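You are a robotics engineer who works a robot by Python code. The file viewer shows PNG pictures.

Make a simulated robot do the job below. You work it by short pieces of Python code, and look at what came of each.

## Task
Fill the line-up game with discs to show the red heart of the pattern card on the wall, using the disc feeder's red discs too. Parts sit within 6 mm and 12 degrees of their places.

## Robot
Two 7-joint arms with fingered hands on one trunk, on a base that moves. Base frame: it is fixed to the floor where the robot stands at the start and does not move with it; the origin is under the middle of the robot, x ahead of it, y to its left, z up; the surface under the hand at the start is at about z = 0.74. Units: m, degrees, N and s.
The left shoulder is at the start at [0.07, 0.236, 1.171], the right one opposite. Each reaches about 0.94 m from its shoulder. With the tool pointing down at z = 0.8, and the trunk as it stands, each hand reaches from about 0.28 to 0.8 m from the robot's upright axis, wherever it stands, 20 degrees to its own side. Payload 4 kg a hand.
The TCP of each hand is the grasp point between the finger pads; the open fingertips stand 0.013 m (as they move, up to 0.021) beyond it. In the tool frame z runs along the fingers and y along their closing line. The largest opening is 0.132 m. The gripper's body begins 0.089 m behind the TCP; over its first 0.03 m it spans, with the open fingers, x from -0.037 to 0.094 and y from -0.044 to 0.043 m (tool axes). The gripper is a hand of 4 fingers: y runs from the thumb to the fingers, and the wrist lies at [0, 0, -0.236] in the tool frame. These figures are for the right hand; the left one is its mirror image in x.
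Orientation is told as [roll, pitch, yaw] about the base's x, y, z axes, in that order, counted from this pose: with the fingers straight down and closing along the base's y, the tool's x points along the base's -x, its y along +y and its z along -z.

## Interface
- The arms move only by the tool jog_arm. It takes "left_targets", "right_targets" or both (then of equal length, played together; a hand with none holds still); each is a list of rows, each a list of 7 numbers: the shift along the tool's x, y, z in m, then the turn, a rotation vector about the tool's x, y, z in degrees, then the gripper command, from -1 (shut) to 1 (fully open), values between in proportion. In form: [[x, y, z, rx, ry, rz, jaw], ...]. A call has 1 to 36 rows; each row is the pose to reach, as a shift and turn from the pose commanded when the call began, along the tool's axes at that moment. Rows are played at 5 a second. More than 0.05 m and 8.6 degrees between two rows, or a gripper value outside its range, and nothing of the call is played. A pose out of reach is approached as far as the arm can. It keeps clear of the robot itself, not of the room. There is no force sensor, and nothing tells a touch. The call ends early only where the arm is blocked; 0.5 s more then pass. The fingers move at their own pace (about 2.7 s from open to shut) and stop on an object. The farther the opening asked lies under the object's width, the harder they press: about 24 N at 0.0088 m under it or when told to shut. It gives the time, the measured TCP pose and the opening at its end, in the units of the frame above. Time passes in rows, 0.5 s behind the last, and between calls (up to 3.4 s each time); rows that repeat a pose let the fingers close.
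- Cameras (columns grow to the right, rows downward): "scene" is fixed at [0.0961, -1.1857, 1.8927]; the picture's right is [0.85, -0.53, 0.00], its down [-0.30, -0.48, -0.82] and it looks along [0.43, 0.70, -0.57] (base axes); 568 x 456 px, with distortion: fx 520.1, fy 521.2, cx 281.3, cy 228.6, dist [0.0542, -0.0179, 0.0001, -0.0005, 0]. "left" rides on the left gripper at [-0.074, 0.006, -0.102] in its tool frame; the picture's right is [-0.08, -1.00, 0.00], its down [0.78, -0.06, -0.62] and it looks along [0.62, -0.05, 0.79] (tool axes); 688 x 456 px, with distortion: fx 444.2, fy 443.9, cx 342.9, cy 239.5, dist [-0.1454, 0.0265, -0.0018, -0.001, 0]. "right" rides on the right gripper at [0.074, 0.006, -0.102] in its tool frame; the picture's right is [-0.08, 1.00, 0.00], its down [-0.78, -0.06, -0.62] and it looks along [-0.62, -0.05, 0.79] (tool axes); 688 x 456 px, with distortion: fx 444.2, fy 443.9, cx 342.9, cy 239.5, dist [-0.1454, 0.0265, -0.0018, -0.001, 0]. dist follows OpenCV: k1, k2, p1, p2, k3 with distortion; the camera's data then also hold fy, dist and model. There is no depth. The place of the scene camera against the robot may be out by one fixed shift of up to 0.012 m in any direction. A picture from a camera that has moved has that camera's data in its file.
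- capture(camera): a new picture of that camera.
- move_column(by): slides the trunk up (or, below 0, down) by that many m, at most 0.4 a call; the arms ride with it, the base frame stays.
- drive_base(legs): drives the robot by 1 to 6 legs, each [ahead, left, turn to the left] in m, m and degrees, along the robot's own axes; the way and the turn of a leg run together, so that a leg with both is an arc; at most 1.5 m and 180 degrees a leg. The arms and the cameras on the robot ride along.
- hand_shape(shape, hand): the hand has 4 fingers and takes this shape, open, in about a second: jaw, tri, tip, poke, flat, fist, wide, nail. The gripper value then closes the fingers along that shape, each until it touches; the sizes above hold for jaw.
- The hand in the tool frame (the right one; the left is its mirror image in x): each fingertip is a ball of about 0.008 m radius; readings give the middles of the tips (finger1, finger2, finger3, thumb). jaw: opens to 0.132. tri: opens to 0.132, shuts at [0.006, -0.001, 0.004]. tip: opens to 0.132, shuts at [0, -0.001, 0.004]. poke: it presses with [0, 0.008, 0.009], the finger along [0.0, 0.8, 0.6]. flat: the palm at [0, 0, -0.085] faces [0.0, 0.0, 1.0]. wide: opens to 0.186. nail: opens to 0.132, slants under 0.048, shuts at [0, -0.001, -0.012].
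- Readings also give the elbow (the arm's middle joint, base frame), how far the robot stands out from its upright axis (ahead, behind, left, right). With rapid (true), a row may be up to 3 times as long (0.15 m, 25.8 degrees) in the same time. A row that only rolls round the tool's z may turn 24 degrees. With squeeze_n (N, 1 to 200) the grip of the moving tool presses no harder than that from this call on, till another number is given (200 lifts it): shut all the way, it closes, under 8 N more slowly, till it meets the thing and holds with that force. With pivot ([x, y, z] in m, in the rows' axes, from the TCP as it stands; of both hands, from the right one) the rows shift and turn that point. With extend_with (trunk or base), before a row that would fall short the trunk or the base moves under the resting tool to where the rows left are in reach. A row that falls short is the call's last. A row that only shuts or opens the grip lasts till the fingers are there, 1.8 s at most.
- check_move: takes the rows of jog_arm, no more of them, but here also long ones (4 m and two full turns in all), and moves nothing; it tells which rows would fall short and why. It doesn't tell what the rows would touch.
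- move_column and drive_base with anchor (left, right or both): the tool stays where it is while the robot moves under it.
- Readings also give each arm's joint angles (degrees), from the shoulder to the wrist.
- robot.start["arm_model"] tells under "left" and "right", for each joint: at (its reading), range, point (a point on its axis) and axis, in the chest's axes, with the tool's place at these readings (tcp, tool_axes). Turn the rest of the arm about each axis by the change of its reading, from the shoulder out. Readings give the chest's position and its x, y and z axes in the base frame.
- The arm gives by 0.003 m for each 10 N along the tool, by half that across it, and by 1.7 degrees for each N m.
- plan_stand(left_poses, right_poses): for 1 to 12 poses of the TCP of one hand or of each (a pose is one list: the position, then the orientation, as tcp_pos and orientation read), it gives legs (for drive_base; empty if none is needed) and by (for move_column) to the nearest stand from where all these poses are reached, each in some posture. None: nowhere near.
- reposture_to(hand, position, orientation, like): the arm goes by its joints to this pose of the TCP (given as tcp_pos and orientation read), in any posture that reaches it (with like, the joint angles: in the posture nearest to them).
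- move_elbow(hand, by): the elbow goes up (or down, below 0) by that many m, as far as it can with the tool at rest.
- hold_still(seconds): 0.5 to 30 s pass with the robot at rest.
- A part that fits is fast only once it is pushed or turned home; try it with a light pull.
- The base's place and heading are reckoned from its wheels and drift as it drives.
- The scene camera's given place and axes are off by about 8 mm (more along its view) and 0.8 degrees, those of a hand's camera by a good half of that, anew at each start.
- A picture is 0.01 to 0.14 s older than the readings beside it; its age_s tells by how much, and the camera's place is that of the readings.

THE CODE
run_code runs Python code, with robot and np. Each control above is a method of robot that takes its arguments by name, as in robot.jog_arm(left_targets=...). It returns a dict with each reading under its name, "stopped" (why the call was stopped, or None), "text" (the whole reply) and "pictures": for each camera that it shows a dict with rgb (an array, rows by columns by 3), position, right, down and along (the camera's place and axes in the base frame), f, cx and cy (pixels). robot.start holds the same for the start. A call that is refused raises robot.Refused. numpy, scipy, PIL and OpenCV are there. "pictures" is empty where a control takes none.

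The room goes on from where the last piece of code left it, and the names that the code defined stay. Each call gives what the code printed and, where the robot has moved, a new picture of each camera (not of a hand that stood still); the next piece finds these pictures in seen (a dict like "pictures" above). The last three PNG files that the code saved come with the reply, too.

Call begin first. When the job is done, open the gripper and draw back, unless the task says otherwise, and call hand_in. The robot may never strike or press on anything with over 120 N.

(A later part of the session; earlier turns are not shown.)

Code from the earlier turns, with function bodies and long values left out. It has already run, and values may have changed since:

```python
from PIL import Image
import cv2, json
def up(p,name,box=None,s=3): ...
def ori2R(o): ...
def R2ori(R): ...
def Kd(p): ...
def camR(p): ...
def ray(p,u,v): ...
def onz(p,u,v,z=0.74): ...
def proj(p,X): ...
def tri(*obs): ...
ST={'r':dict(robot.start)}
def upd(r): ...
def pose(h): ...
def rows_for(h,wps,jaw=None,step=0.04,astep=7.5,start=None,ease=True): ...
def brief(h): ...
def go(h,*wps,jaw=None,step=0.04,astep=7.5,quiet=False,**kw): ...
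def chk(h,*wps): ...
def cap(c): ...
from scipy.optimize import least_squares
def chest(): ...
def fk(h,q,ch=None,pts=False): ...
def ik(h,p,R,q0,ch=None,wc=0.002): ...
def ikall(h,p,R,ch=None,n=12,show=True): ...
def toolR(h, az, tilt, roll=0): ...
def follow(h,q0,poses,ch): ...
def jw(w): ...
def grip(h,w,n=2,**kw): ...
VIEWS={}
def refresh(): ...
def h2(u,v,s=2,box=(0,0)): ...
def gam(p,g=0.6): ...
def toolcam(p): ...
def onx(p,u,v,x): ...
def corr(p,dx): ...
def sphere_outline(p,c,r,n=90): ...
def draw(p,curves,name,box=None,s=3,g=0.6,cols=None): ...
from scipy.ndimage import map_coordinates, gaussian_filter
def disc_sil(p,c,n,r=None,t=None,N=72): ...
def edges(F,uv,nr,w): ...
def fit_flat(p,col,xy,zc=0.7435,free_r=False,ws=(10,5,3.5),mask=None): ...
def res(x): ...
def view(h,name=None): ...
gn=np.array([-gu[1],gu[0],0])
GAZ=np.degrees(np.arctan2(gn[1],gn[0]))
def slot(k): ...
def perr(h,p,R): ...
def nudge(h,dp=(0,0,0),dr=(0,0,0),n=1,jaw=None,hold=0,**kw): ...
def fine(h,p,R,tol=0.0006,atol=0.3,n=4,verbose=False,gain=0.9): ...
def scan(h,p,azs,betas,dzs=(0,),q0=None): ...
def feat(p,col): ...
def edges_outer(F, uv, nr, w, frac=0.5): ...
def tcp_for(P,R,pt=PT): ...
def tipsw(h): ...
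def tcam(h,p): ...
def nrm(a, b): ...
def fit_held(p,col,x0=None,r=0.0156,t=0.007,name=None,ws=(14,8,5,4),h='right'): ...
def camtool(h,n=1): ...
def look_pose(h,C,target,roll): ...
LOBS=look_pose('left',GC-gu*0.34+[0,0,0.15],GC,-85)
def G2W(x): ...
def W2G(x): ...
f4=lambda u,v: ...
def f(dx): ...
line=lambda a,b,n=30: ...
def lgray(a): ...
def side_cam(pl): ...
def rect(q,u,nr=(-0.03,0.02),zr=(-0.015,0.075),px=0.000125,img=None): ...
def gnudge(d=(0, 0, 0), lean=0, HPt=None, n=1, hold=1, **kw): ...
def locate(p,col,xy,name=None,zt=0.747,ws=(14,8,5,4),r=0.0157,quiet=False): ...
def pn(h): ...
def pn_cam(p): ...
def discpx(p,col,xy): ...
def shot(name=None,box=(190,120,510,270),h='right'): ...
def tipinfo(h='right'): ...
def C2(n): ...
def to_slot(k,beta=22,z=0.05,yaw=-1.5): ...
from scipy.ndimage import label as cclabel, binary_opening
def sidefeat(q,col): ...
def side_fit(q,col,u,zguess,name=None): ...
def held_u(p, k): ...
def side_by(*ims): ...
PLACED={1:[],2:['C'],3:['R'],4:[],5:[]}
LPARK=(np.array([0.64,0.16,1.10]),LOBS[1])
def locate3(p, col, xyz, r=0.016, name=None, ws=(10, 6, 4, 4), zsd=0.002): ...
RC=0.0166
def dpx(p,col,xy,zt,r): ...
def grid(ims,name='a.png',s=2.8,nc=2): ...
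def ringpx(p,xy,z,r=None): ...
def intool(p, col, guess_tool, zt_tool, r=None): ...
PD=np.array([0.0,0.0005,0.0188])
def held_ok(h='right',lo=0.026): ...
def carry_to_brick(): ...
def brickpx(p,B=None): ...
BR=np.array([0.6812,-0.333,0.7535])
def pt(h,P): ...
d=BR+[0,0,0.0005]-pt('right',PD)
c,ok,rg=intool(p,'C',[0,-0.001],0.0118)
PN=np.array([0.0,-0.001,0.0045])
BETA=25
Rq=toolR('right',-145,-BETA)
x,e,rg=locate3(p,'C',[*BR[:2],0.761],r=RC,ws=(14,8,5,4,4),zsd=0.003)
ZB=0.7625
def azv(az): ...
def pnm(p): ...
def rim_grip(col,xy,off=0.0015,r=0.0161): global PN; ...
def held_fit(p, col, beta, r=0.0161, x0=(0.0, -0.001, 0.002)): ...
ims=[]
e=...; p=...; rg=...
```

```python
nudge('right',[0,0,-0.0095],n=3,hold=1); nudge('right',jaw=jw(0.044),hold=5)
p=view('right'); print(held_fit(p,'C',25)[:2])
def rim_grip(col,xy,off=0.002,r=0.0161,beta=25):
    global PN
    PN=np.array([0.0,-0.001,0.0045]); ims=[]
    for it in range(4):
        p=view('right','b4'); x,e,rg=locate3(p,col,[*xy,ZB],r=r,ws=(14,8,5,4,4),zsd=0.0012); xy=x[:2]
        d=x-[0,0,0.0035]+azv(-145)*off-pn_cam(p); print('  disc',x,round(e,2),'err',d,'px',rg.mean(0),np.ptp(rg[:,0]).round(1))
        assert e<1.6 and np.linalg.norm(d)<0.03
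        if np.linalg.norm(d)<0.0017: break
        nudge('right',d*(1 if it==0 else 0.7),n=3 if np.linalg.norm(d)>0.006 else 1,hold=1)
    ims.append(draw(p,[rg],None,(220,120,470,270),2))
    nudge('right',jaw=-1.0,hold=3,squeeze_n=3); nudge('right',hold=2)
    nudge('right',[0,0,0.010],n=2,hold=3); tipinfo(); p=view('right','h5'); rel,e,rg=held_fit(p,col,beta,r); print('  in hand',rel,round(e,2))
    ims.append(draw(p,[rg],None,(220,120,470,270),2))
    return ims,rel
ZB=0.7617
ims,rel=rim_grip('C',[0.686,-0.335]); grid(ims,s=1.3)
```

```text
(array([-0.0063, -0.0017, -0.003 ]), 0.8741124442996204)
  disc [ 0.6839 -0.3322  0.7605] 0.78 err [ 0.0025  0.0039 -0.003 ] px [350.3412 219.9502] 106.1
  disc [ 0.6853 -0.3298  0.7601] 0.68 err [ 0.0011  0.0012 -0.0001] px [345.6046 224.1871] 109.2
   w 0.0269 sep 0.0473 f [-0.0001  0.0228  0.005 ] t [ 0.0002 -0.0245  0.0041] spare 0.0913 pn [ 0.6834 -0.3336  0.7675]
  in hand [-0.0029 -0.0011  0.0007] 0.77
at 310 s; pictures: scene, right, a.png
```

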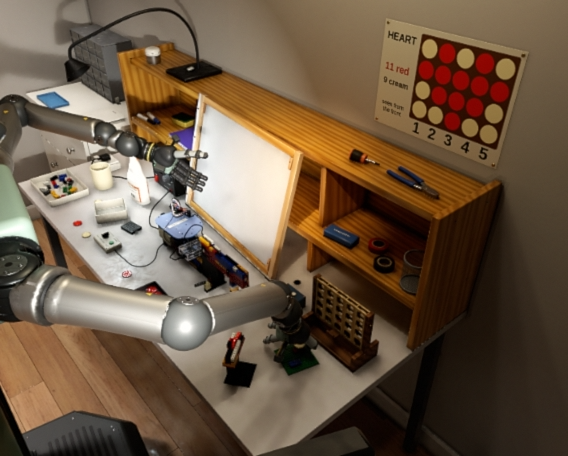

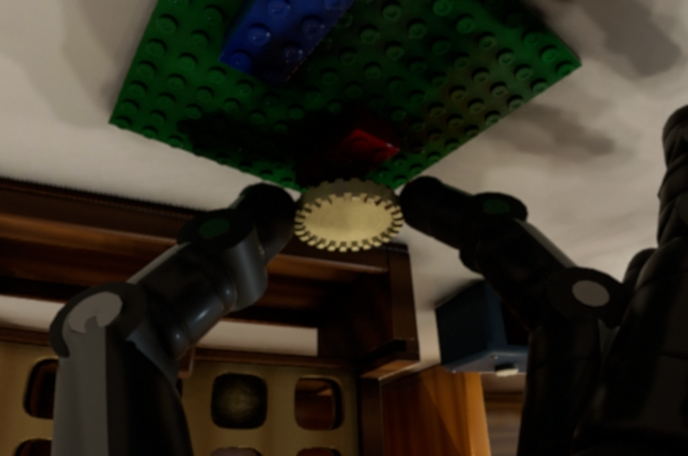

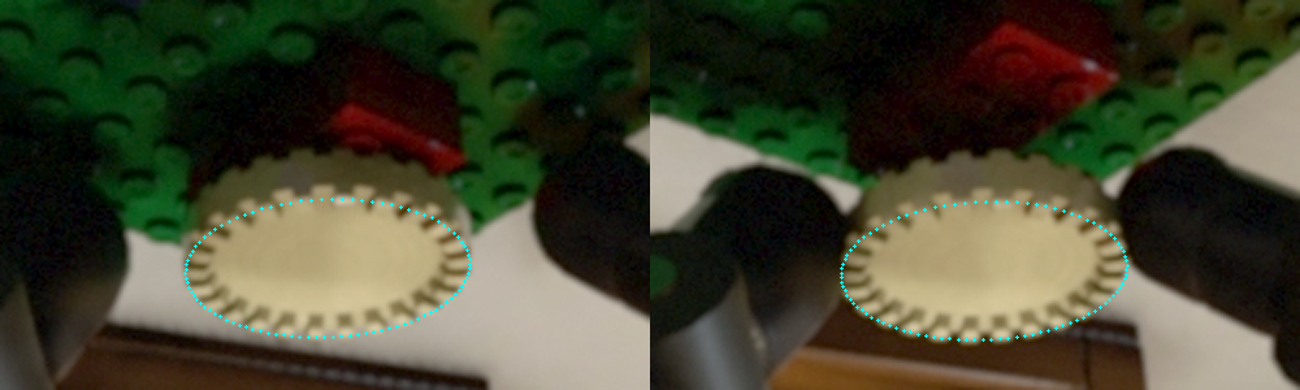

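```python
def left_to(P):
    if np.linalg.norm(pose('left')[0]-P[0])>0.01:
        rows,pe,Re=rows_for('left',[P]); r=upd(robot.jog_arm(left_targets=rows)); assert not r['stopped'],r['stopped']
        if P is LOBS: fine('left',*LOBS,tol=0.002,n=2)
def u_off(p,k,col):
    return W2G(pn_cam(p))[0]-0.037*(k-3)
def sidelook(k,col,zg):
    q=side_cam(view('left')); o,im=side_fit(q,col,0.037*(k-3),zg)
    assert q['cc']>0.75,q['cc']
    return o,im
def rimg(p): return cv2.resize(gam(p,0.55)[140:290,230:470],None,fx=2,fy=2,interpolation=cv2.INTER_CUBIC)
def present(k,col,beta=25):
    global PN
    PN=np.array([0.0,-0.001,0.0045])
    nudge('right',hold=0,squeeze_n=2.5)
    to_slot(k,beta=beta,z=0.05); assert held_ok(lo=0.04),'lost'
    left_to(LOBS)
    o,im0=sidelook(k,col,0.05); p=view('right'); du=u_off(p,k,col); print('  side',o,'u',round(du,4)); assert o and abs(o['n'])<0.008 and abs(o['z']-0.05)<0.012
    ln=float(np.clip(o['lean'],-8,8)) if abs(o['lean'])>3 else 0
    gnudge([-du,-o['n']+np.tan(np.radians(o['lean']))*0.011,0.023-o['z']],lean=ln*0.7,n=4)
    for it in range(4):
        o,im=sidelook(k,col,0.023); p=view('right'); du=u_off(p,k,col); print('  side',o,'u',round(du,4)); assert o and abs(o['n'])<0.004
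        if abs(o['n'])<0.0005 and abs(du)<0.002: break
        gnudge([-du*0.7 if abs(du)>0.0015 else 0,-o['n'],0.0008 if o['z']<0.021 else 0])
    return o,[im0,im,rimg(p)]
def lower(k,col,o,zf):
    gnudge([0,-0.6*o['n'],0.0175-o['z']],n=2)
    o,im=sidelook(k,col,0.017); print('  side',o)
    if abs(o['n'])>0.0007:
        gnudge([0,-o['n'],0]); o,im=sidelook(k,col,0.017); print('  side',o)
    assert abs(o['n'])<0.0009
    gnudge([0,-0.5*o['n'],zf-o['z']],n=3)
    o,im=sidelook(k,col,zf); p=view('right','m5'); print('  side',o,'tips z',W2G(tipsw('right'))[[1,3],2]); tipinfo()
    return o,[im,rimg(p)]
HX=np.r_[0.0,-0.001,0.0045,25,0]
o,ims=present(4,'C')
o,ims2=lower(4,'C',o,0.009)
Image.fromarray(side_by(ims[1],*ims2)).save('a.png')
```

```text
side {'n': -0.0015, 'zm': 0.0597, 'z': 0.0472, 'lean': 0.6052, 'thick': 0.0041, 'len': 0.0083} u 0.0002
  side None u -0.0013
Traceback (most recent call last):
  File "code83", line 37, in <module>
    o,ims=present(4,'C')
          ~~~~~~~^^^^^^^
  File "code83", line 23, in present
    o,im=sidelook(k,col,0.023); p=view('right'); du=u_off(p,k,col); print('  side',o,'u',round(du,4)); assert o and abs(o['n'])<0.004
                                                                                                              ^^^^^^^^^^^^^^^^^^^^^^^
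AssertionError
at 324 s; pictures: scene, right, left
```

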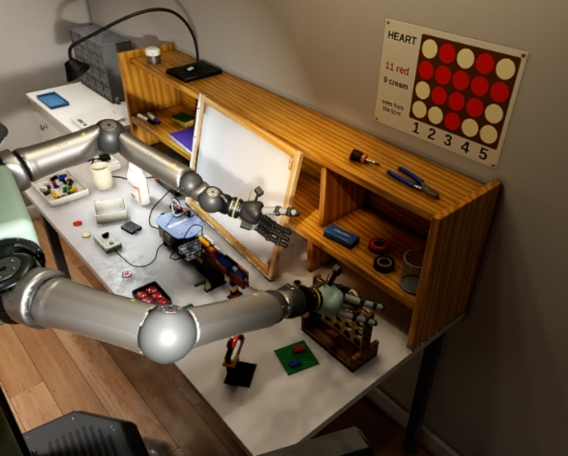

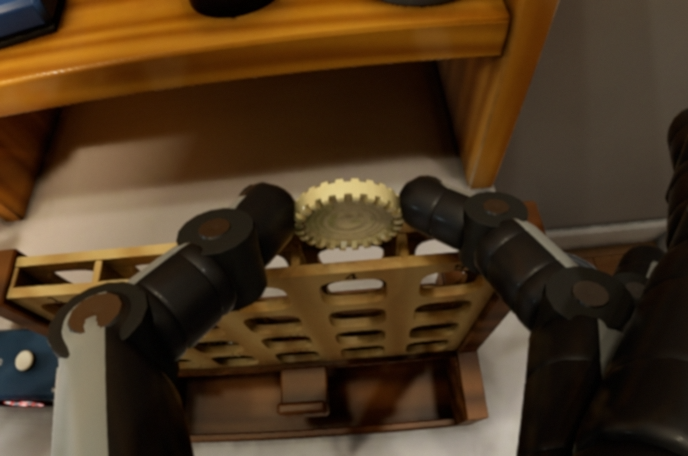

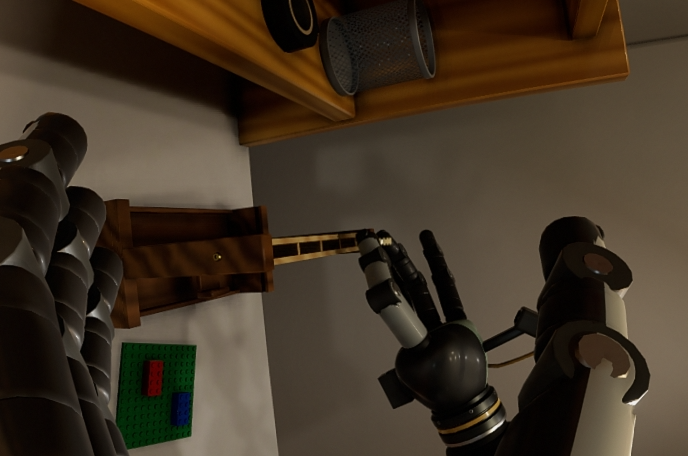

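```python
def side_fit(q,col,u,zguess,name=None):
    zr=(-0.012,max(0.045,zguess+0.028)); im,ns,zs=rect(q,u,zr=zr); a=gaussian_filter(im.astype(np.float32),(2,2,0)); R_,G_,B_=a[...,0],a[...,1],a[...,2]
    win=(np.abs(ns)<0.013)[None,:]&(zs>zguess-0.008)[:,None]&(zs<zguess+0.025)[:,None]; out=None
    if col=='R':
        M=((R_-G_)/(R_+G_+15)>0.42)&(R_>45); M|=(a.min(2)>150)
    else:
        hue=G_/(R_+1)>0.83; top=np.percentile(G_[win&hue],97) if (win&hue).sum()>50 else 255
        M=hue&(G_>0.5*min(top,190))&((R_+G_)/2-B_>0.17*G_)|(a.min(2)>170)
    M=binary_opening(M&win,np.ones((7,17))); lab,nl=cclabel(M); pts=[]
    if nl:
        k=np.bincount(lab.ravel())[1:].argmax()+1; M=lab==k; rows=np.nonzero(M.sum(1)>17)[0]
        if len(rows)>30:
            zt=zs[rows[0]]; zc=zt-0.0168
            for i in rows[6:min(len(rows)-10,130)]:
                j=np.nonzero(M[i])[0]; pts.append((zs[i],ns[j[-1]],ns[j[0]]))
            pts=np.array(pts); mid=pts[:,1:].mean(1); zm=pts[:,0].mean()
            s=least_squares(lambda y:(y[0]+y[1]*(pts[:,0]-zm)-mid)*1000,[mid.mean(),0],loss='cauchy',f_scale=0.3,x_scale=[.001,.01])
            out=dict(n=s.x[0],z=zc,lean=np.degrees(np.arctan(s.x[1])),thick=np.median(pts[:,1]-pts[:,2]),len=zt-zs[rows[-1]])
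            out={k:round(float(v),4) for k,v in out.items()}
    im=gam({'rgb':im},0.7).copy()
    for n_ in (-0.0044,0.0044):
        j=int(round((n_-ns[0])/0.000125)); im[::8,j]=(0,255,255); im[1::8,j]=(0,255,255)
    for z_,a_,b_ in pts[::6]:
        for v in (a_,b_): im[int(round((zs[0]-z_)/0.000125)),int(round((v-ns[0])/0.000125))]=(255,0,255)
    for z_ in np.arange(0,0.06,0.01):
        i=int(round((zs[0]-z_)/0.000125))
        if 0<=i<len(im): im[i,-(60 if z_==0 else 25):]=(0,255,255)
    im=im[:,80:]
    if name: Image.fromarray(im).save(name)
    return out,im
o,im=sidelook(4,'C',0.023); print(o); p=view('right'); print(held_fit(p,'C',25)[:2],W2G(pn_cam(p)))
Image.fromarray(side_by(im,rimg(p))).save('a.png')
```

```text
{'n': -0.0009, 'z': 0.0238, 'lean': -0.0469, 'thick': 0.0054, 'len': 0.0108}
(array([-0.0023, -0.0013,  0.0004]), 0.8124433667704459) [0.0357 0.0001 0.0243]
at 324 s; pictures: a.png
```

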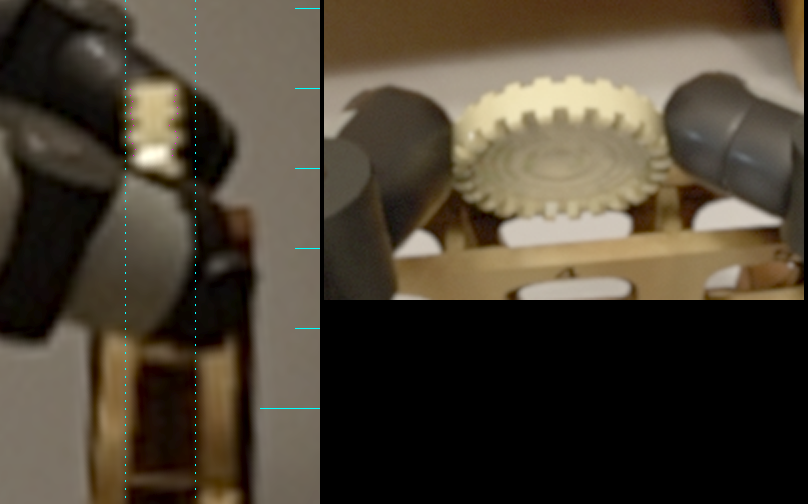

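```python
def slot_line(q,umax):
    us=np.array([u for u in np.arange(-0.082,umax,0.002) if abs(((u+0.0185)%0.037)-0.0185)<0.012]); ns=np.arange(-0.012,0.01201,0.0001)
    G=q['rgb'][...,:2].astype(float).mean(2); out=[]
    for u in us:
        uv=proj(q,G2W(np.c_[np.full(len(ns),u),ns,0*ns])); pr=map_coordinates(G,[uv[:,1],uv[:,0]],order=3,mode='nearest',prefilter=False)
        c=len(ns)//2; lo=np.median(pr[c-15:c+15]); l=pr[c-85:c-20].max(); r=pr[c+20:c+85].max()
        if min(l,r)<lo*1.5+12: continue
        def cross(seg,hi):
            k=np.nonzero(seg>(lo+hi)/2)[0][0]; return k-(seg[k]-(lo+hi)/2)/(seg[k]-seg[k-1]+1e-9) if k>0 else np.nan
        a=cross(pr[c::-1],l); b=cross(pr[c:],r)
        if abs((a+b)*0.0001-0.0085)<0.0012: out.append((u,(b-a)/2*0.0001))
    out=np.array(out); return out
q=side_cam(view('left')); sl=slot_line(q,0.03); print(q['shift']); print((sl*1000).round(2).T)
print((slot_line(side_cam(VIEWS['lo1']),0.09)*1000).round(2).T)
```

```text
[-3.4344 -1.1067]
[[-82.   -80.   -78.   -76.   -74.   -72.   -70.   -68.   -66.   -64.   -48.   -46.   -44.   -42.   -40.   -38.   -36.   -34.   -32.   -30.   -28.   -26.
  -12.   -10.    -8.    -6.    -4.    -2.     0.     2.     4.     6.     8.    10.    26.    28.  ]
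 [  0.1    0.07   0.1    0.14   0.11   0.11   0.18   0.22   0.2    0.15   0.31   0.29   0.24   0.33   0.4    0.41   0.39   0.36   0.36   0.4    0.43   0.44
    0.5    0.49   0.55   0.59   0.57   0.57   0.55   0.52   0.51   0.53   0.48   0.37   0.69   0.67]]
[[-82.   -80.   -78.   -76.   -74.   -72.   -70.   -68.   -66.   -64.   -48.   -46.   -44.   -42.   -40.   -38.   -36.   -34.   -32.   -30.   -28.   -26.
  -12.   -10.    -8.    -6.    -4.    -2.     0.     2.     4.     6.     8.    10.    26.    28.    30.    32.    34.    36.    38.    40.    42.    44.
   46.    48.    62.    64.    66.    68.    70.    72.    74.    76.    78.    80.    82.    84.  ]
 [  0.1    0.08   0.12   0.09   0.06   0.03   0.04   0.1    0.12   0.11   0.2    0.18   0.11   0.1    0.12   0.19   0.24   0.22   0.18   0.14   0.14   0.18
    0.22   0.19   0.15   0.14   0.17   0.18   0.21   0.24   0.2    0.18   0.16   0.17   0.22   0.22   0.22   0.2    0.15   0.12   0.13   0.17   0.22   0.27
    0.29   0.27   0.22   0.19   0.17   0.16   0.15   0.19   0.24   0.28   0.32   0.36   0.36   0.31]]
at 324 s; pictures: none, as the robot has not moved
```

```python
DELTA={'v':0.0}
def set_delta(q,k,z):
    uk=0.037*(k-3); ut=uk-0.024; zb=z-0.012; umax=min(0.09,ut+zb/(0.159-zb)*(ut+0.337)-0.004)
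    sl=slot_line(q,umax); assert len(sl)>=6,len(sl)
    if np.ptp(sl[:,0])>0.05: s=least_squares(lambda y:(y[0]+y[1]*(sl[:,0]-uk)-sl[:,1])*1000,[0,0],loss='soft_l1',f_scale=0.1,x_scale=[.001,.01]); DELTA['v']=float(s.x[0])
    else: DELTA['v']=float(np.median(sl[:,1]))
    print('  slot line',round(DELTA['v']*1000,2),'mm from',len(sl),'shift',q['shift'])
def sidelook(k,col,zg,first=False):
    q=side_cam(view('left')); assert q['cc']>0.75,q['cc']
    if first: set_delta(q,k,zg)
    q2=dict(q); q2['position']=q['position']-gn*DELTA['v']
    return side_fit(q2,col,0.037*(k-3),zg)
def align(k,col):
    for it in range(5):
        o,im=sidelook(k,col,0.023); p=view('right'); du=u_off(p,k,col); print('  side',o,'u',round(du,4)); assert o and abs(o['n'])<0.004
        if abs(o['n'])<0.0005 and abs(du)<0.002: break
        gnudge([-du*0.7 if abs(du)>0.0015 else 0,-o['n'],0.0008 if o['z']<0.021 else -0.001 if o['z']>0.023 else 0])
    return o,[im,rimg(p)]
def present(k,col,beta=25):
    global PN
    PN=np.array([0.0,-0.001,0.0045])
    nudge('right',hold=0,squeeze_n=2.5)
    to_slot(k,beta=beta,z=0.05); assert held_ok(lo=0.04),'lost'
    left_to(LOBS)
    o,im0=sidelook(k,col,0.05,True); p=view('right'); du=u_off(p,k,col); print('  side',o,'u',round(du,4)); assert o and abs(o['n'])<0.008 and abs(o['z']-0.05)<0.012
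    gnudge([-du,-o['n'],0.023-o['z']],n=4)
    return align(k,col)
sidelook(4,'C',0.024,True)
o,ims=align(4,'C')
o,ims2=lower(4,'C',o,0.009)
Image.fromarray(side_by(ims[0],*ims2)).save('a.png')
```

```text
slot line 0.76 mm from 40 shift [-3.4128 -1.1028]
  side {'n': -0.0016, 'z': 0.0238, 'lean': 0.1334, 'thick': 0.0054, 'len': 0.0108} u -0.0013
  side {'n': -0.0, 'z': 0.0231, 'lean': 0.5638, 'thick': 0.0055, 'len': 0.0108} u -0.001
  side {'n': 0.0012, 'z': 0.0181, 'lean': -0.2375, 'thick': 0.0055, 'len': 0.0114}
  side {'n': -0.0003, 'z': 0.0187, 'lean': 0.2716, 'thick': 0.0054, 'len': 0.0116}
  side {'n': -0.0003, 'z': 0.0093, 'lean': -0.1027, 'thick': 0.0053, 'len': 0.0119} tips z [0.0099 0.0109]
   w 0.0273 sep 0.0473 f [-0.0001  0.0228  0.005 ] t [ 0.0002 -0.0245  0.0041] spare 0.0913 pn [ 0.8047 -0.3992  0.9355]
at 327 s; pictures: scene, right, a.png
```

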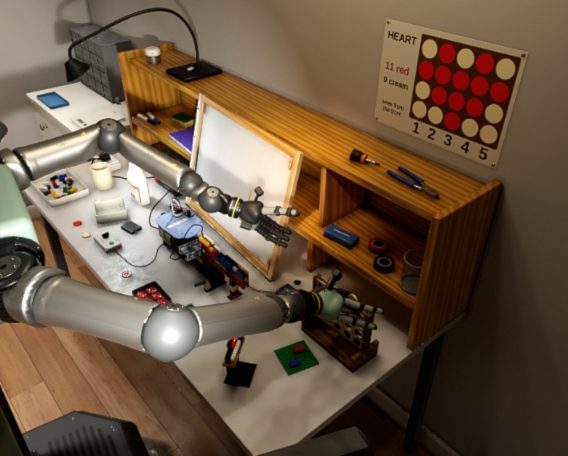

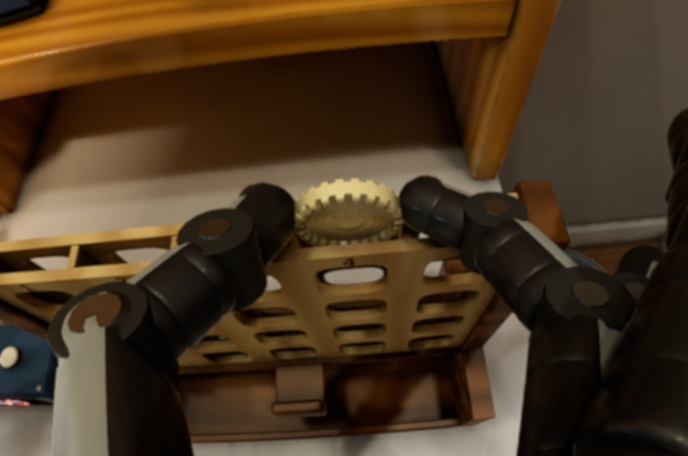

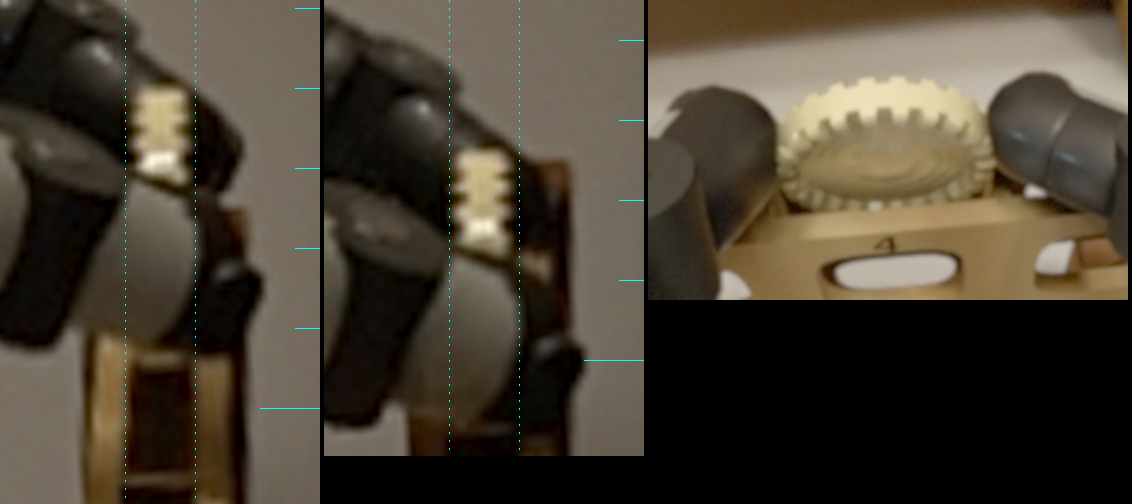

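```python
def release(k,col):
    nudge('right',jaw=jw(0.046),hold=6)
    p=view('right'); a=rimg(p)
    F=feat(p,'Rn' if col=='R' else 'C'); v=float(np.median(F[195:225,325:370])); print('  colour left between the fingers',round(v,2))
    p0,R_=pose('right')
    go('right',(p0+[0,0,0.015],None),(p0-gn*0.05+[0,0,0.04],toolR('right',GAZ,58)),step=0.02,quiet=True)
    PLACED[k].append(col); print('  placed',PLACED); return a
def tray_view(c=(0.45,-0.075),az=4.5):
    left_to(LPARK); R_=toolR('right',az,12); P_=np.array([0,-0.0015,0.0138])
    wps=[]
    if pose('right')[0][0]>0.58: wps=[([0.64,-0.30,1.0],toolR('right',5,35)),([0.51,-0.14,0.96],toolR('right',az,12))]
    go('right',*wps,(tcp_for([c[0],c[1],0.83],R_,P_),R_),jaw=jw(0.07),step=0.035,quiet=True)
    return view('right','tv')
def find_discs(p,col,c,rad=0.075,zt=0.749,r=None):
    # candidates on a top-down map, then outline fits
    r=r or (RC if col=='C' else 0.016); px=0.001; xs=np.arange(c[0]-rad,c[0]+rad,px); ys=np.arange(c[1]-rad,c[1]+rad,px); X,Y=np.meshgrid(xs,ys,indexing='ij')
    uv=proj(p,np.c_[X.ravel(),Y.ravel(),np.full(X.size,zt)]).reshape(*X.shape,2).astype(np.float32)
    F=feat(p,'Rn' if col=='R' else 'C').astype(np.float32); M=(cv2.remap(F,uv[...,0],uv[...,1],cv2.INTER_LINEAR)>(0.3 if col=='R' else 0.2)).astype(np.uint8)
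    from scipy.ndimage import binary_fill_holes,distance_transform_edt
    M=cv2.morphologyEx(M,cv2.MORPH_CLOSE,np.ones((2,2))); k=cv2.getStructuringElement(cv2.MORPH_ELLIPSE,(31,31)).astype(np.float32); sc=cv2.filter2D(M.astype(np.float32),-1,k/k.sum()); out=[]
    while sc.max()>0.6:
        i,j=np.unravel_index(sc.argmax(),sc.shape); x,ok=locate(p,col,[xs[i],ys[j]],zt=zt,ws=(6,4,3),r=r,quiet=True); out.append(x)
        sc[(X-xs[i])**2+(Y-ys[j])**2<0.026**2]=0
    return out
a=release(4,'C')
p=tray_view(); ds=find_discs(p,'C',(0.455,-0.075)); print(np.array(ds))
Image.fromarray(side_by(a,draw(p,[ringpx(p,d,0.749) for d in ds],None,(180,10,510,250),2))).save('a.png')
```

```text
colour left between the fingers 0.33
  placed {1: [], 2: ['C'], 3: ['R'], 4: ['C'], 5: []}
[[ 0.4338 -0.0358]
 [ 0.4695 -0.0384]
 [ 0.4758 -0.1117]
 [ 0.4777 -0.0756]
 [ 0.4403 -0.1155]]
at 338 s; pictures: scene, right, left, a.png
```

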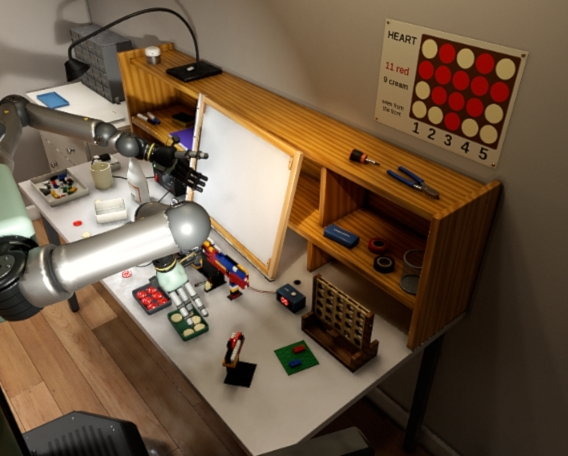

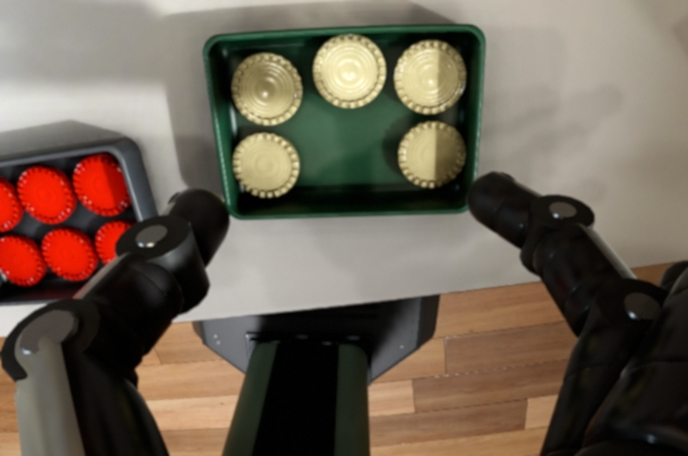

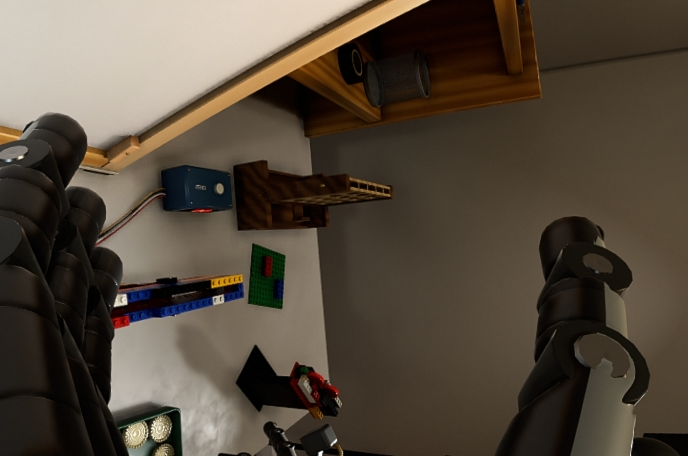

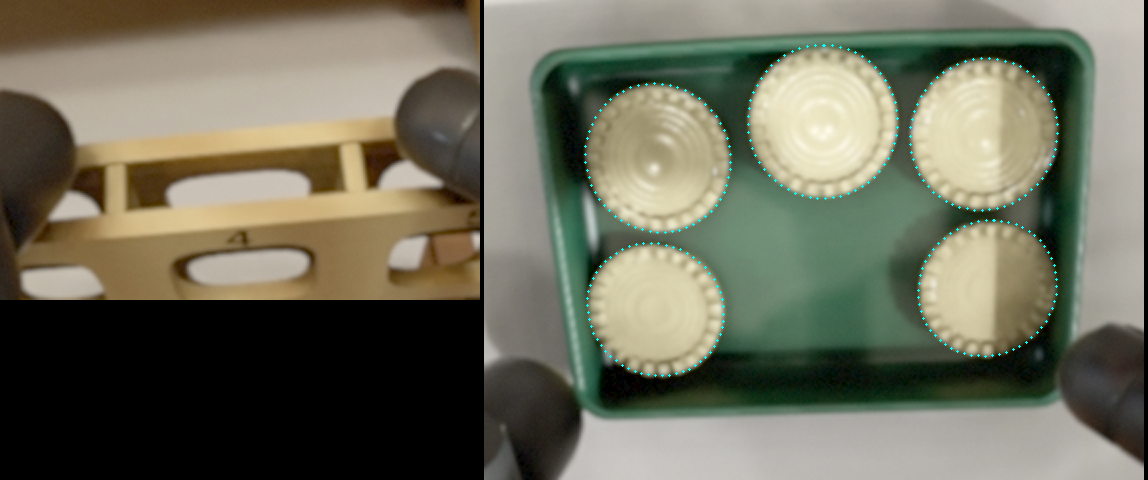

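```python
def sep(h='right'):
    T=np.array(ST['r'][h+'_fingertips']); return T[1,1]-T[3,1]
B3=(220,130,470,270)
def nail_pick(h,col,xy,az,zt=0.749,w=0.020,r=None,hover=0.026,R_=None):
    global PN
    PN=np.array([0.0,-0.0015,0.0138]); r=r or (RC if col=='C' else 0.016); R_=toolR(h,az,0) if R_ is None else R_; ims=[]
    go(h,(tcp_for([*xy,zt+hover],R_,PN),R_,0.015),jaw=jw(w),quiet=True); nudge(h,hold=3,squeeze_n=3)
    p=view(h); xy,ok=locate(p,col,xy,zt=zt,ws=(10,6,4,3),r=r,quiet=True); assert ok
    nudge(h,np.r_[xy,zt+0.004]-pn_cam(p),n=4,hold=1)
    for it in range(3):
        p=view(h); x2,ok=locate(p,col,xy,zt=zt,ws=(8,5,4,3),r=r,quiet=True)
        if ok: xy=x2
        nudge(h,np.r_[xy,zt]-pn_cam(p),n=2,hold=1)
        nudge(h,[0,0,-0.0045],n=2,hold=2); p=view(h,'np')
        c,ok,rg=intool(p,col,[0,-0.001],0.0118,r); print('  landed',pn_cam(p),pn(h),'disc in tool',c,ok,'sep',round(sep(h),4))
        im=draw(p,[rg,proj(tcam(h,p),[[0,y,0.0118] for y in np.linspace(-0.02,0.02,21)])],None,B3,2,cols=[(0,255,255),(255,0,255)])
        if abs(c[0])<0.002 and abs(c[1]+0.0015)<0.0025: break
        nudge(h,[0,0,0.0085],n=2,hold=1)
    ims.append(im)
    nudge(h,jaw=-1.0,hold=3,squeeze_n=3); nudge(h,hold=2); s0=sep(h)
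    nudge(h,[0,0,0.009],n=5,hold=0); nudge(h,[0,0,0.008],n=2,hold=2)
    p=view(h,'np2'); ims.append(cv2.resize(gam(p)[B3[1]:B3[3],B3[0]:B3[2]],None,fx=2,fy=2,interpolation=cv2.INTER_CUBIC))
    print('  sep closed',round(s0,4),'lifted',round(sep(h),4)); return held_ok(h),ims
def put_on_brick_and_grip(col):
    global PN
    nudge('right',BR+[0,0,0.001]-pt('right',PD),n=5,hold=1); xy=pt('right',PD)[:2]
    nudge('right',jaw=jw(0.044),hold=5)
    PN=np.array([0.0,-0.001,0.0045])
    go('right',(pose('right')[0]+[0,0,0.006],None),(tcp_for([*xy,0.770],Rq,PN),Rq),step=0.01,astep=7,quiet=True)
    return rim_grip(col,xy,r=0.0161 if col=='C' else 0.0159)
ok,ims=nail_pick('right','C',ds[3],4.5)
if ok:
    carry_to_brick(); im2,rel=put_on_brick_and_grip('C'); ims+=[i[:280] for i in im2]
grid(ims,s=1.1)
```

```text
landed [ 0.4795 -0.0747  0.7482] [ 0.4803 -0.0759  0.7485] disc in tool [-0.0002 -0.0011] True sep 0.0358
  sep closed 0.0305 lifted 0.031
   w 0.013 sep 0.031 f [-0.0001  0.0166  0.0057] t [ 0.0006 -0.0144  0.0035] spare 0.0905 pn [ 0.6828 -0.3338  0.7775]
  disc [ 0.6818 -0.3368  0.7611] 0.85 err [-0.0006 -0.0036 -0.0096] px [333.8288 190.322 ] 108.4
  disc [ 0.6828 -0.3354  0.7605] 0.85 err [ 0.0017 -0.0003 -0.0011] px [340.0735 221.1869] 108.9
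  disc [ 0.6823 -0.336   0.7611] 0.89 err [ 0.0006 -0.0001 -0.0001] px [342.6776 222.4213] 110.0
   w 0.0279 sep 0.0443 f [0.     0.0217 0.0049] t [ 0.0004 -0.0226  0.0026] spare 0.0929 pn [ 0.6807 -0.3364  0.7669]
  in hand [-0.0041 -0.0014 -0.    ] 0.76
at 368 s; pictures: scene, right, a.png
```

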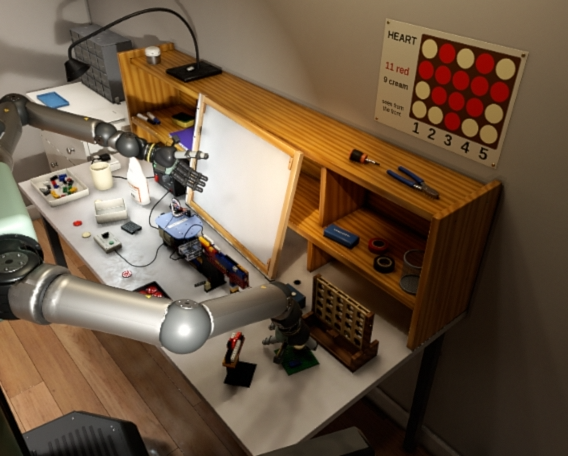

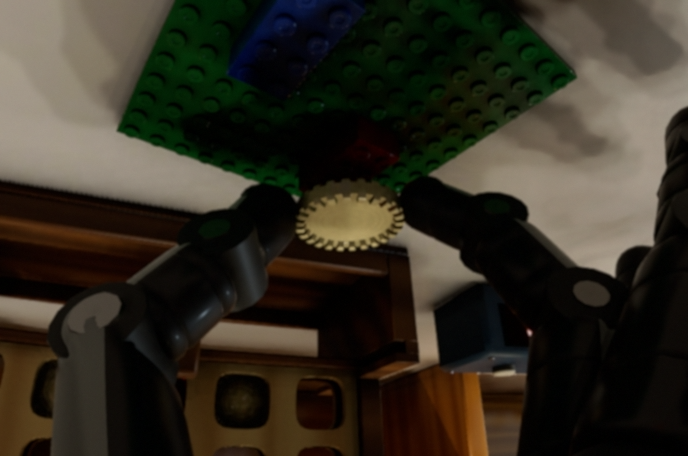

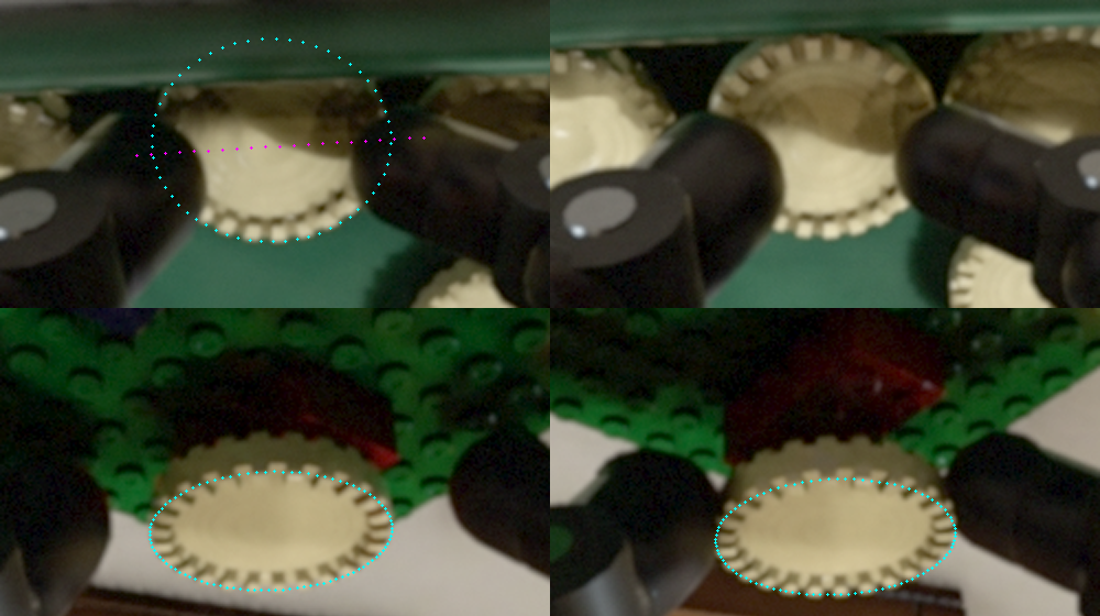

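```python
o,ims=present(5,'C')
o,ims2=lower(5,'C',o,0.009)
Image.fromarray(side_by(*ims2)).save('a.png')
```

```text
slot line 0.43 mm from 58 shift [-1.0861 -2.2874]
  side {'n': -0.0017, 'z': 0.0493, 'lean': -1.4234, 'thick': 0.0059, 'len': 0.008} u 0.0016
  side {'n': 0.0012, 'z': 0.0218, 'lean': 0.2264, 'thick': 0.0054, 'len': 0.0085} u -0.0014
  side {'n': -0.0003, 'z': 0.0226, 'lean': 1.3101, 'thick': 0.0056, 'len': 0.0088} u -0.002
  side {'n': -0.0004, 'z': 0.0236, 'lean': -0.2659, 'thick': 0.0056, 'len': 0.009} u -0.0001
  side {'n': -0.0003, 'z': 0.0171, 'lean': 1.5739, 'thick': 0.0058, 'len': 0.0091}
  side {'n': 0.0001, 'z': 0.0101, 'lean': -0.5956, 'thick': 0.0054, 'len': 0.0106} tips z [0.0111 0.0124]
   w 0.0279 sep 0.0443 f [0.     0.0217 0.0049] t [ 0.0004 -0.0226  0.0026] spare 0.0926 pn [ 0.8106 -0.4365  0.9364]
at 385 s; pictures: scene, right, left, a.png
```

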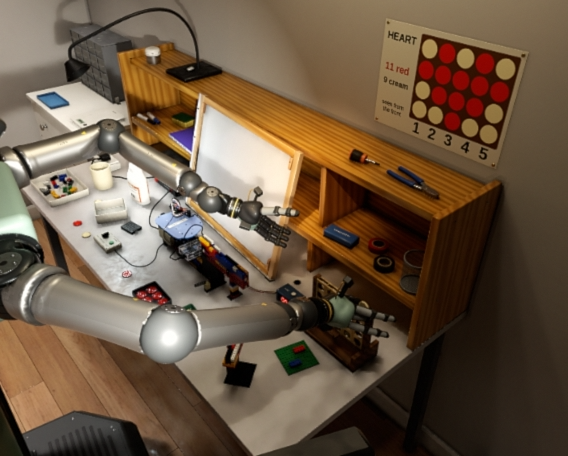

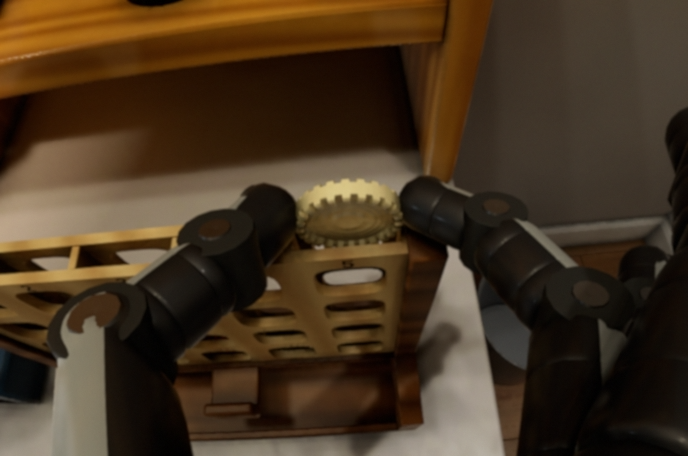

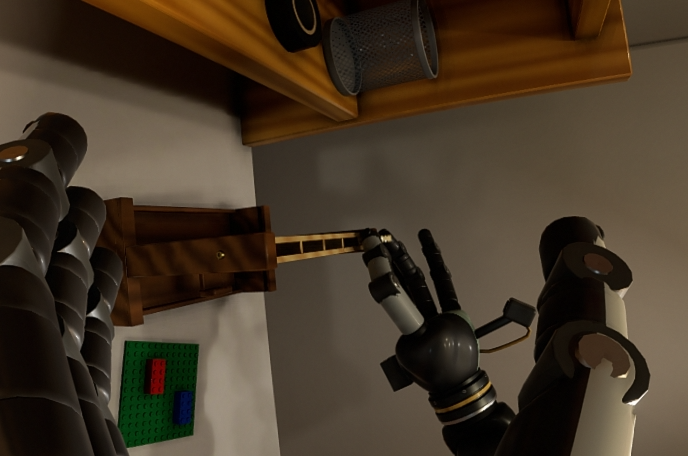

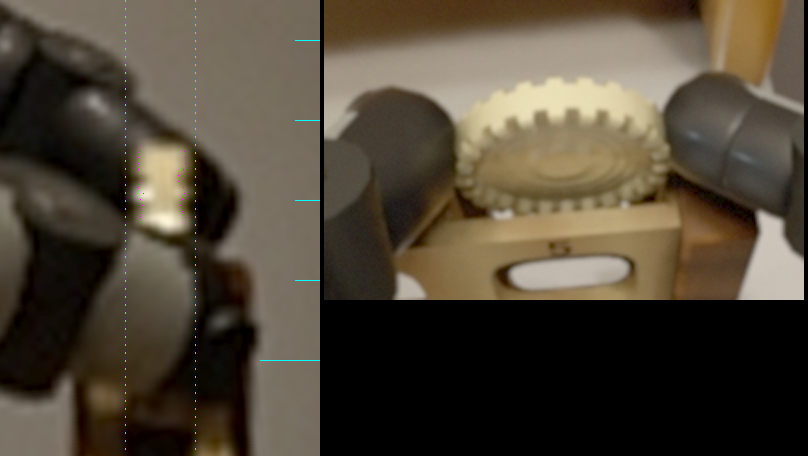

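```python
a=release(5,'C')
p=tray_view(); ds=find_discs(p,'C',(0.455,-0.075)); print(np.array(ds))
def drag(h,xy,to,az,shift=0.006,press=0.0025,zt=0.749,col='C'):
    global PN
    PN=np.array([0.0,-0.001,0.0142]); R_=toolR(h,az,0); v=np.array(to,float)-xy; u=v/np.linalg.norm(v); c=xy+u*shift
    go(h,(tcp_for([*c,zt+0.026],R_,PN),R_,0.015),jaw=jw(0.002),quiet=True); nudge(h,hold=4,squeeze_n=3)
    p=view(h); x2,ok=locate(p,col,xy,zt=zt,ws=(8,5,4,3),r=RC if col=='C' else 0.016,quiet=True)
    if ok: c=x2+u*shift
    nudge(h,np.r_[c,zt+0.004]-pnm(p),n=4,hold=1); p=view(h)
    nudge(h,np.r_[c,zt-press]-pnm(p),n=3,hold=1); print('  pressed',pn(h)); ims=[shot(box=(160,100,520,300),h=h)]
    nudge(h,np.r_[v,0],n=max(3,int(np.linalg.norm(v)/0.004)),hold=1); ims.append(shot(box=(160,100,520,300),h=h))
    nudge(h,[0,0,0.028],n=3); return ims
TC=np.array([0.4545,-0.0755]); TU=azv(4.5-90)[:2]; TN=azv(4.5)[:2]
d0=min(ds,key=lambda d:np.linalg.norm(d-[0.44,-0.115]))
ims=drag('right',d0,TC-TN*0.012,4.5)
p=tray_view(); ds=find_discs(p,'C',(0.455,-0.075)); print(np.array(ds))
grid(ims,s=1.7)
```

```text
colour left between the fingers 0.29
  placed {1: [], 2: ['C'], 3: ['R'], 4: ['C'], 5: ['C']}
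[[ 0.4357 -0.0349]
 [ 0.4423 -0.1149]
 [ 0.4717 -0.0369]
 [ 0.4775 -0.1112]]
  pressed [ 0.4438 -0.1076  0.75  ]
[[ 0.4375 -0.0183]
 [ 0.4435 -0.0818]
 [ 0.4731 -0.0205]
 [ 0.4786 -0.0943]]
at 405 s; pictures: scene, right, left, a.png
```

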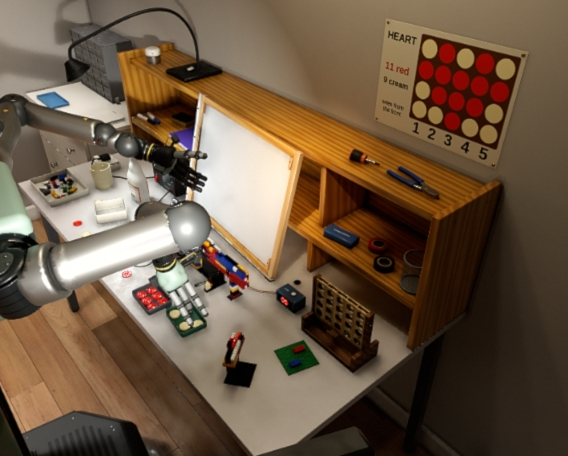

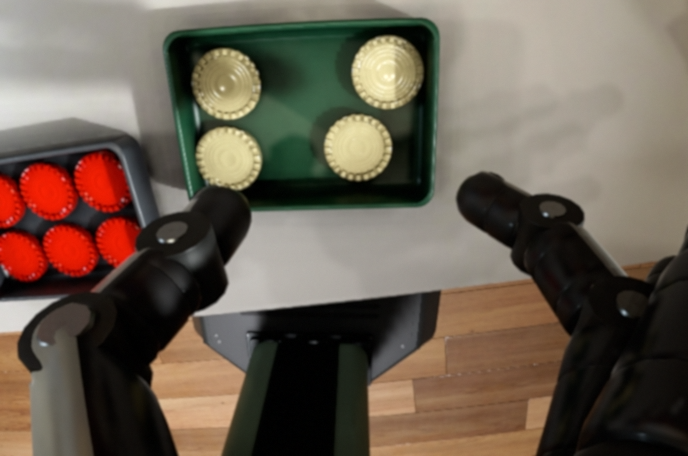

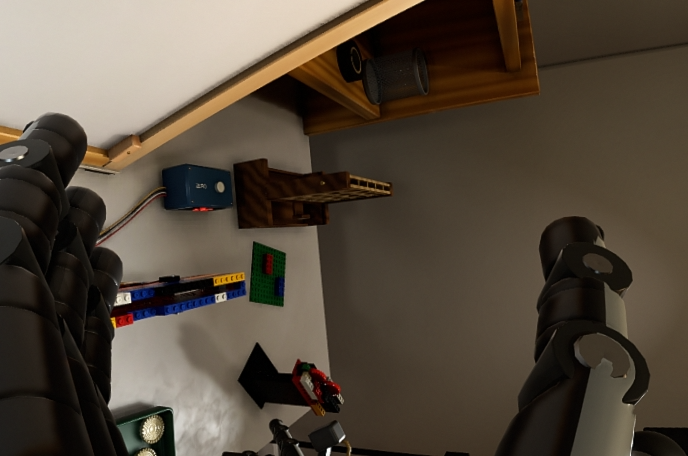

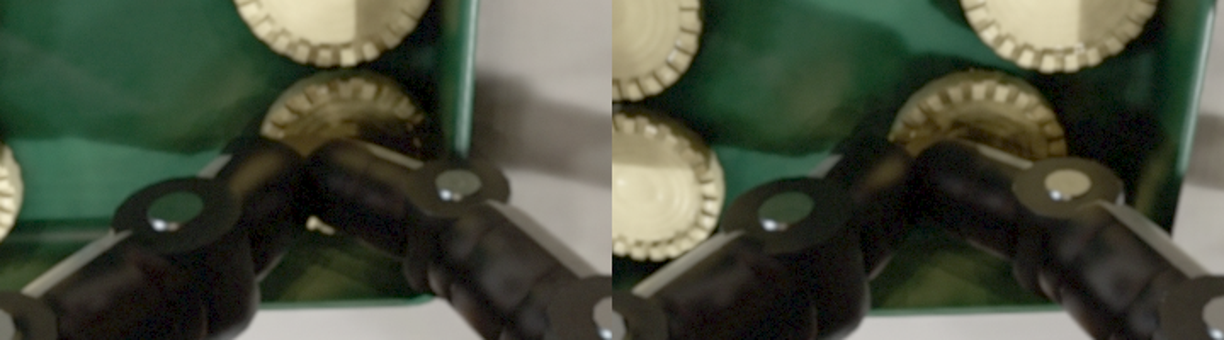

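```python
d0=min(ds,key=lambda d:np.linalg.norm(d-[0.4435,-0.082]))
ok,ims=nail_pick('right','C',d0,4.5,w=0.0185)
if ok:
    carry_to_brick(); im2,rel=put_on_brick_and_grip('C'); ims+=[i[:280] for i in im2]
grid(ims,s=1.0)
```

```text
landed [ 0.4412 -0.0803  0.7466] [ 0.4436 -0.0806  0.7482] disc in tool [ 0.0003 -0.0015] True sep 0.0347
  sep closed 0.0311 lifted 0.0318
   w 0.0172 sep 0.0301 f [-0.0001  0.0129  0.004 ] t [ 0.0001 -0.0172  0.0036] spare 0.0906 pn [ 0.682  -0.3347  0.781 ]
!! None err [0.0024 0.0019 0.0027] 0.4472134138610046
n: [0.4, -24.8, 35.0]
right_width: 0.0435
right_shape: tip
right_fingertips: [[0.023, 0.1021, -0.0121], [-0.0001, 0.0295, 0.0052], [-0.0229, 0.102, -0.0111], [0.0, -0.0324, 0.0033]]
right_joint angles: [87.6, 49.8, -111.8, 75.4, -41.8, 7.7, -5.6]
right_elbow: [0.3167, -0.484, 1.1717]
right joints allow a turn about the tool's z of: [200.0, -180.0]
trunk travel left (down, up): [-0.673, 0.267]
robot x, y, heading: [-0.0004, 0.0042, -0.1]
stands out: [0.715, 0.288, 0.631, 0.558]
chest position: [0.0043, 0.0003, 1.1939]
chest axes: [[1.0, 0.0, -0.0037], [0.0, 1.0, -0.0003], [0.0037, 0.0003, 1.0]]
  disc [ 0.681  -0.3379  0.7617] 0.76 err [-0.0022 -0.0077 -0.0134] px [324.13   173.0274] 109.4
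  disc [ 0.6847 -0.3369  0.7619] 0.72 err [ 0.0025  0.0026 -0.    ] px [347.2372 227.5458] 107.7
  disc [ 0.6828 -0.3372  0.7604] 0.89 err [-0.0007  0.0004 -0.0005] px [346.5051 219.6659] 110.4
   w 0.0266 sep 0.0451 f [-0.0001  0.0213  0.0065] t [-0.0004 -0.0238  0.0042] spare 0.0906 pn [ 0.6807 -0.3391  0.7679]
  in hand [-0.0039 -0.0004 -0.0017] 0.73
at 435 s; pictures: scene, right, a.png
```

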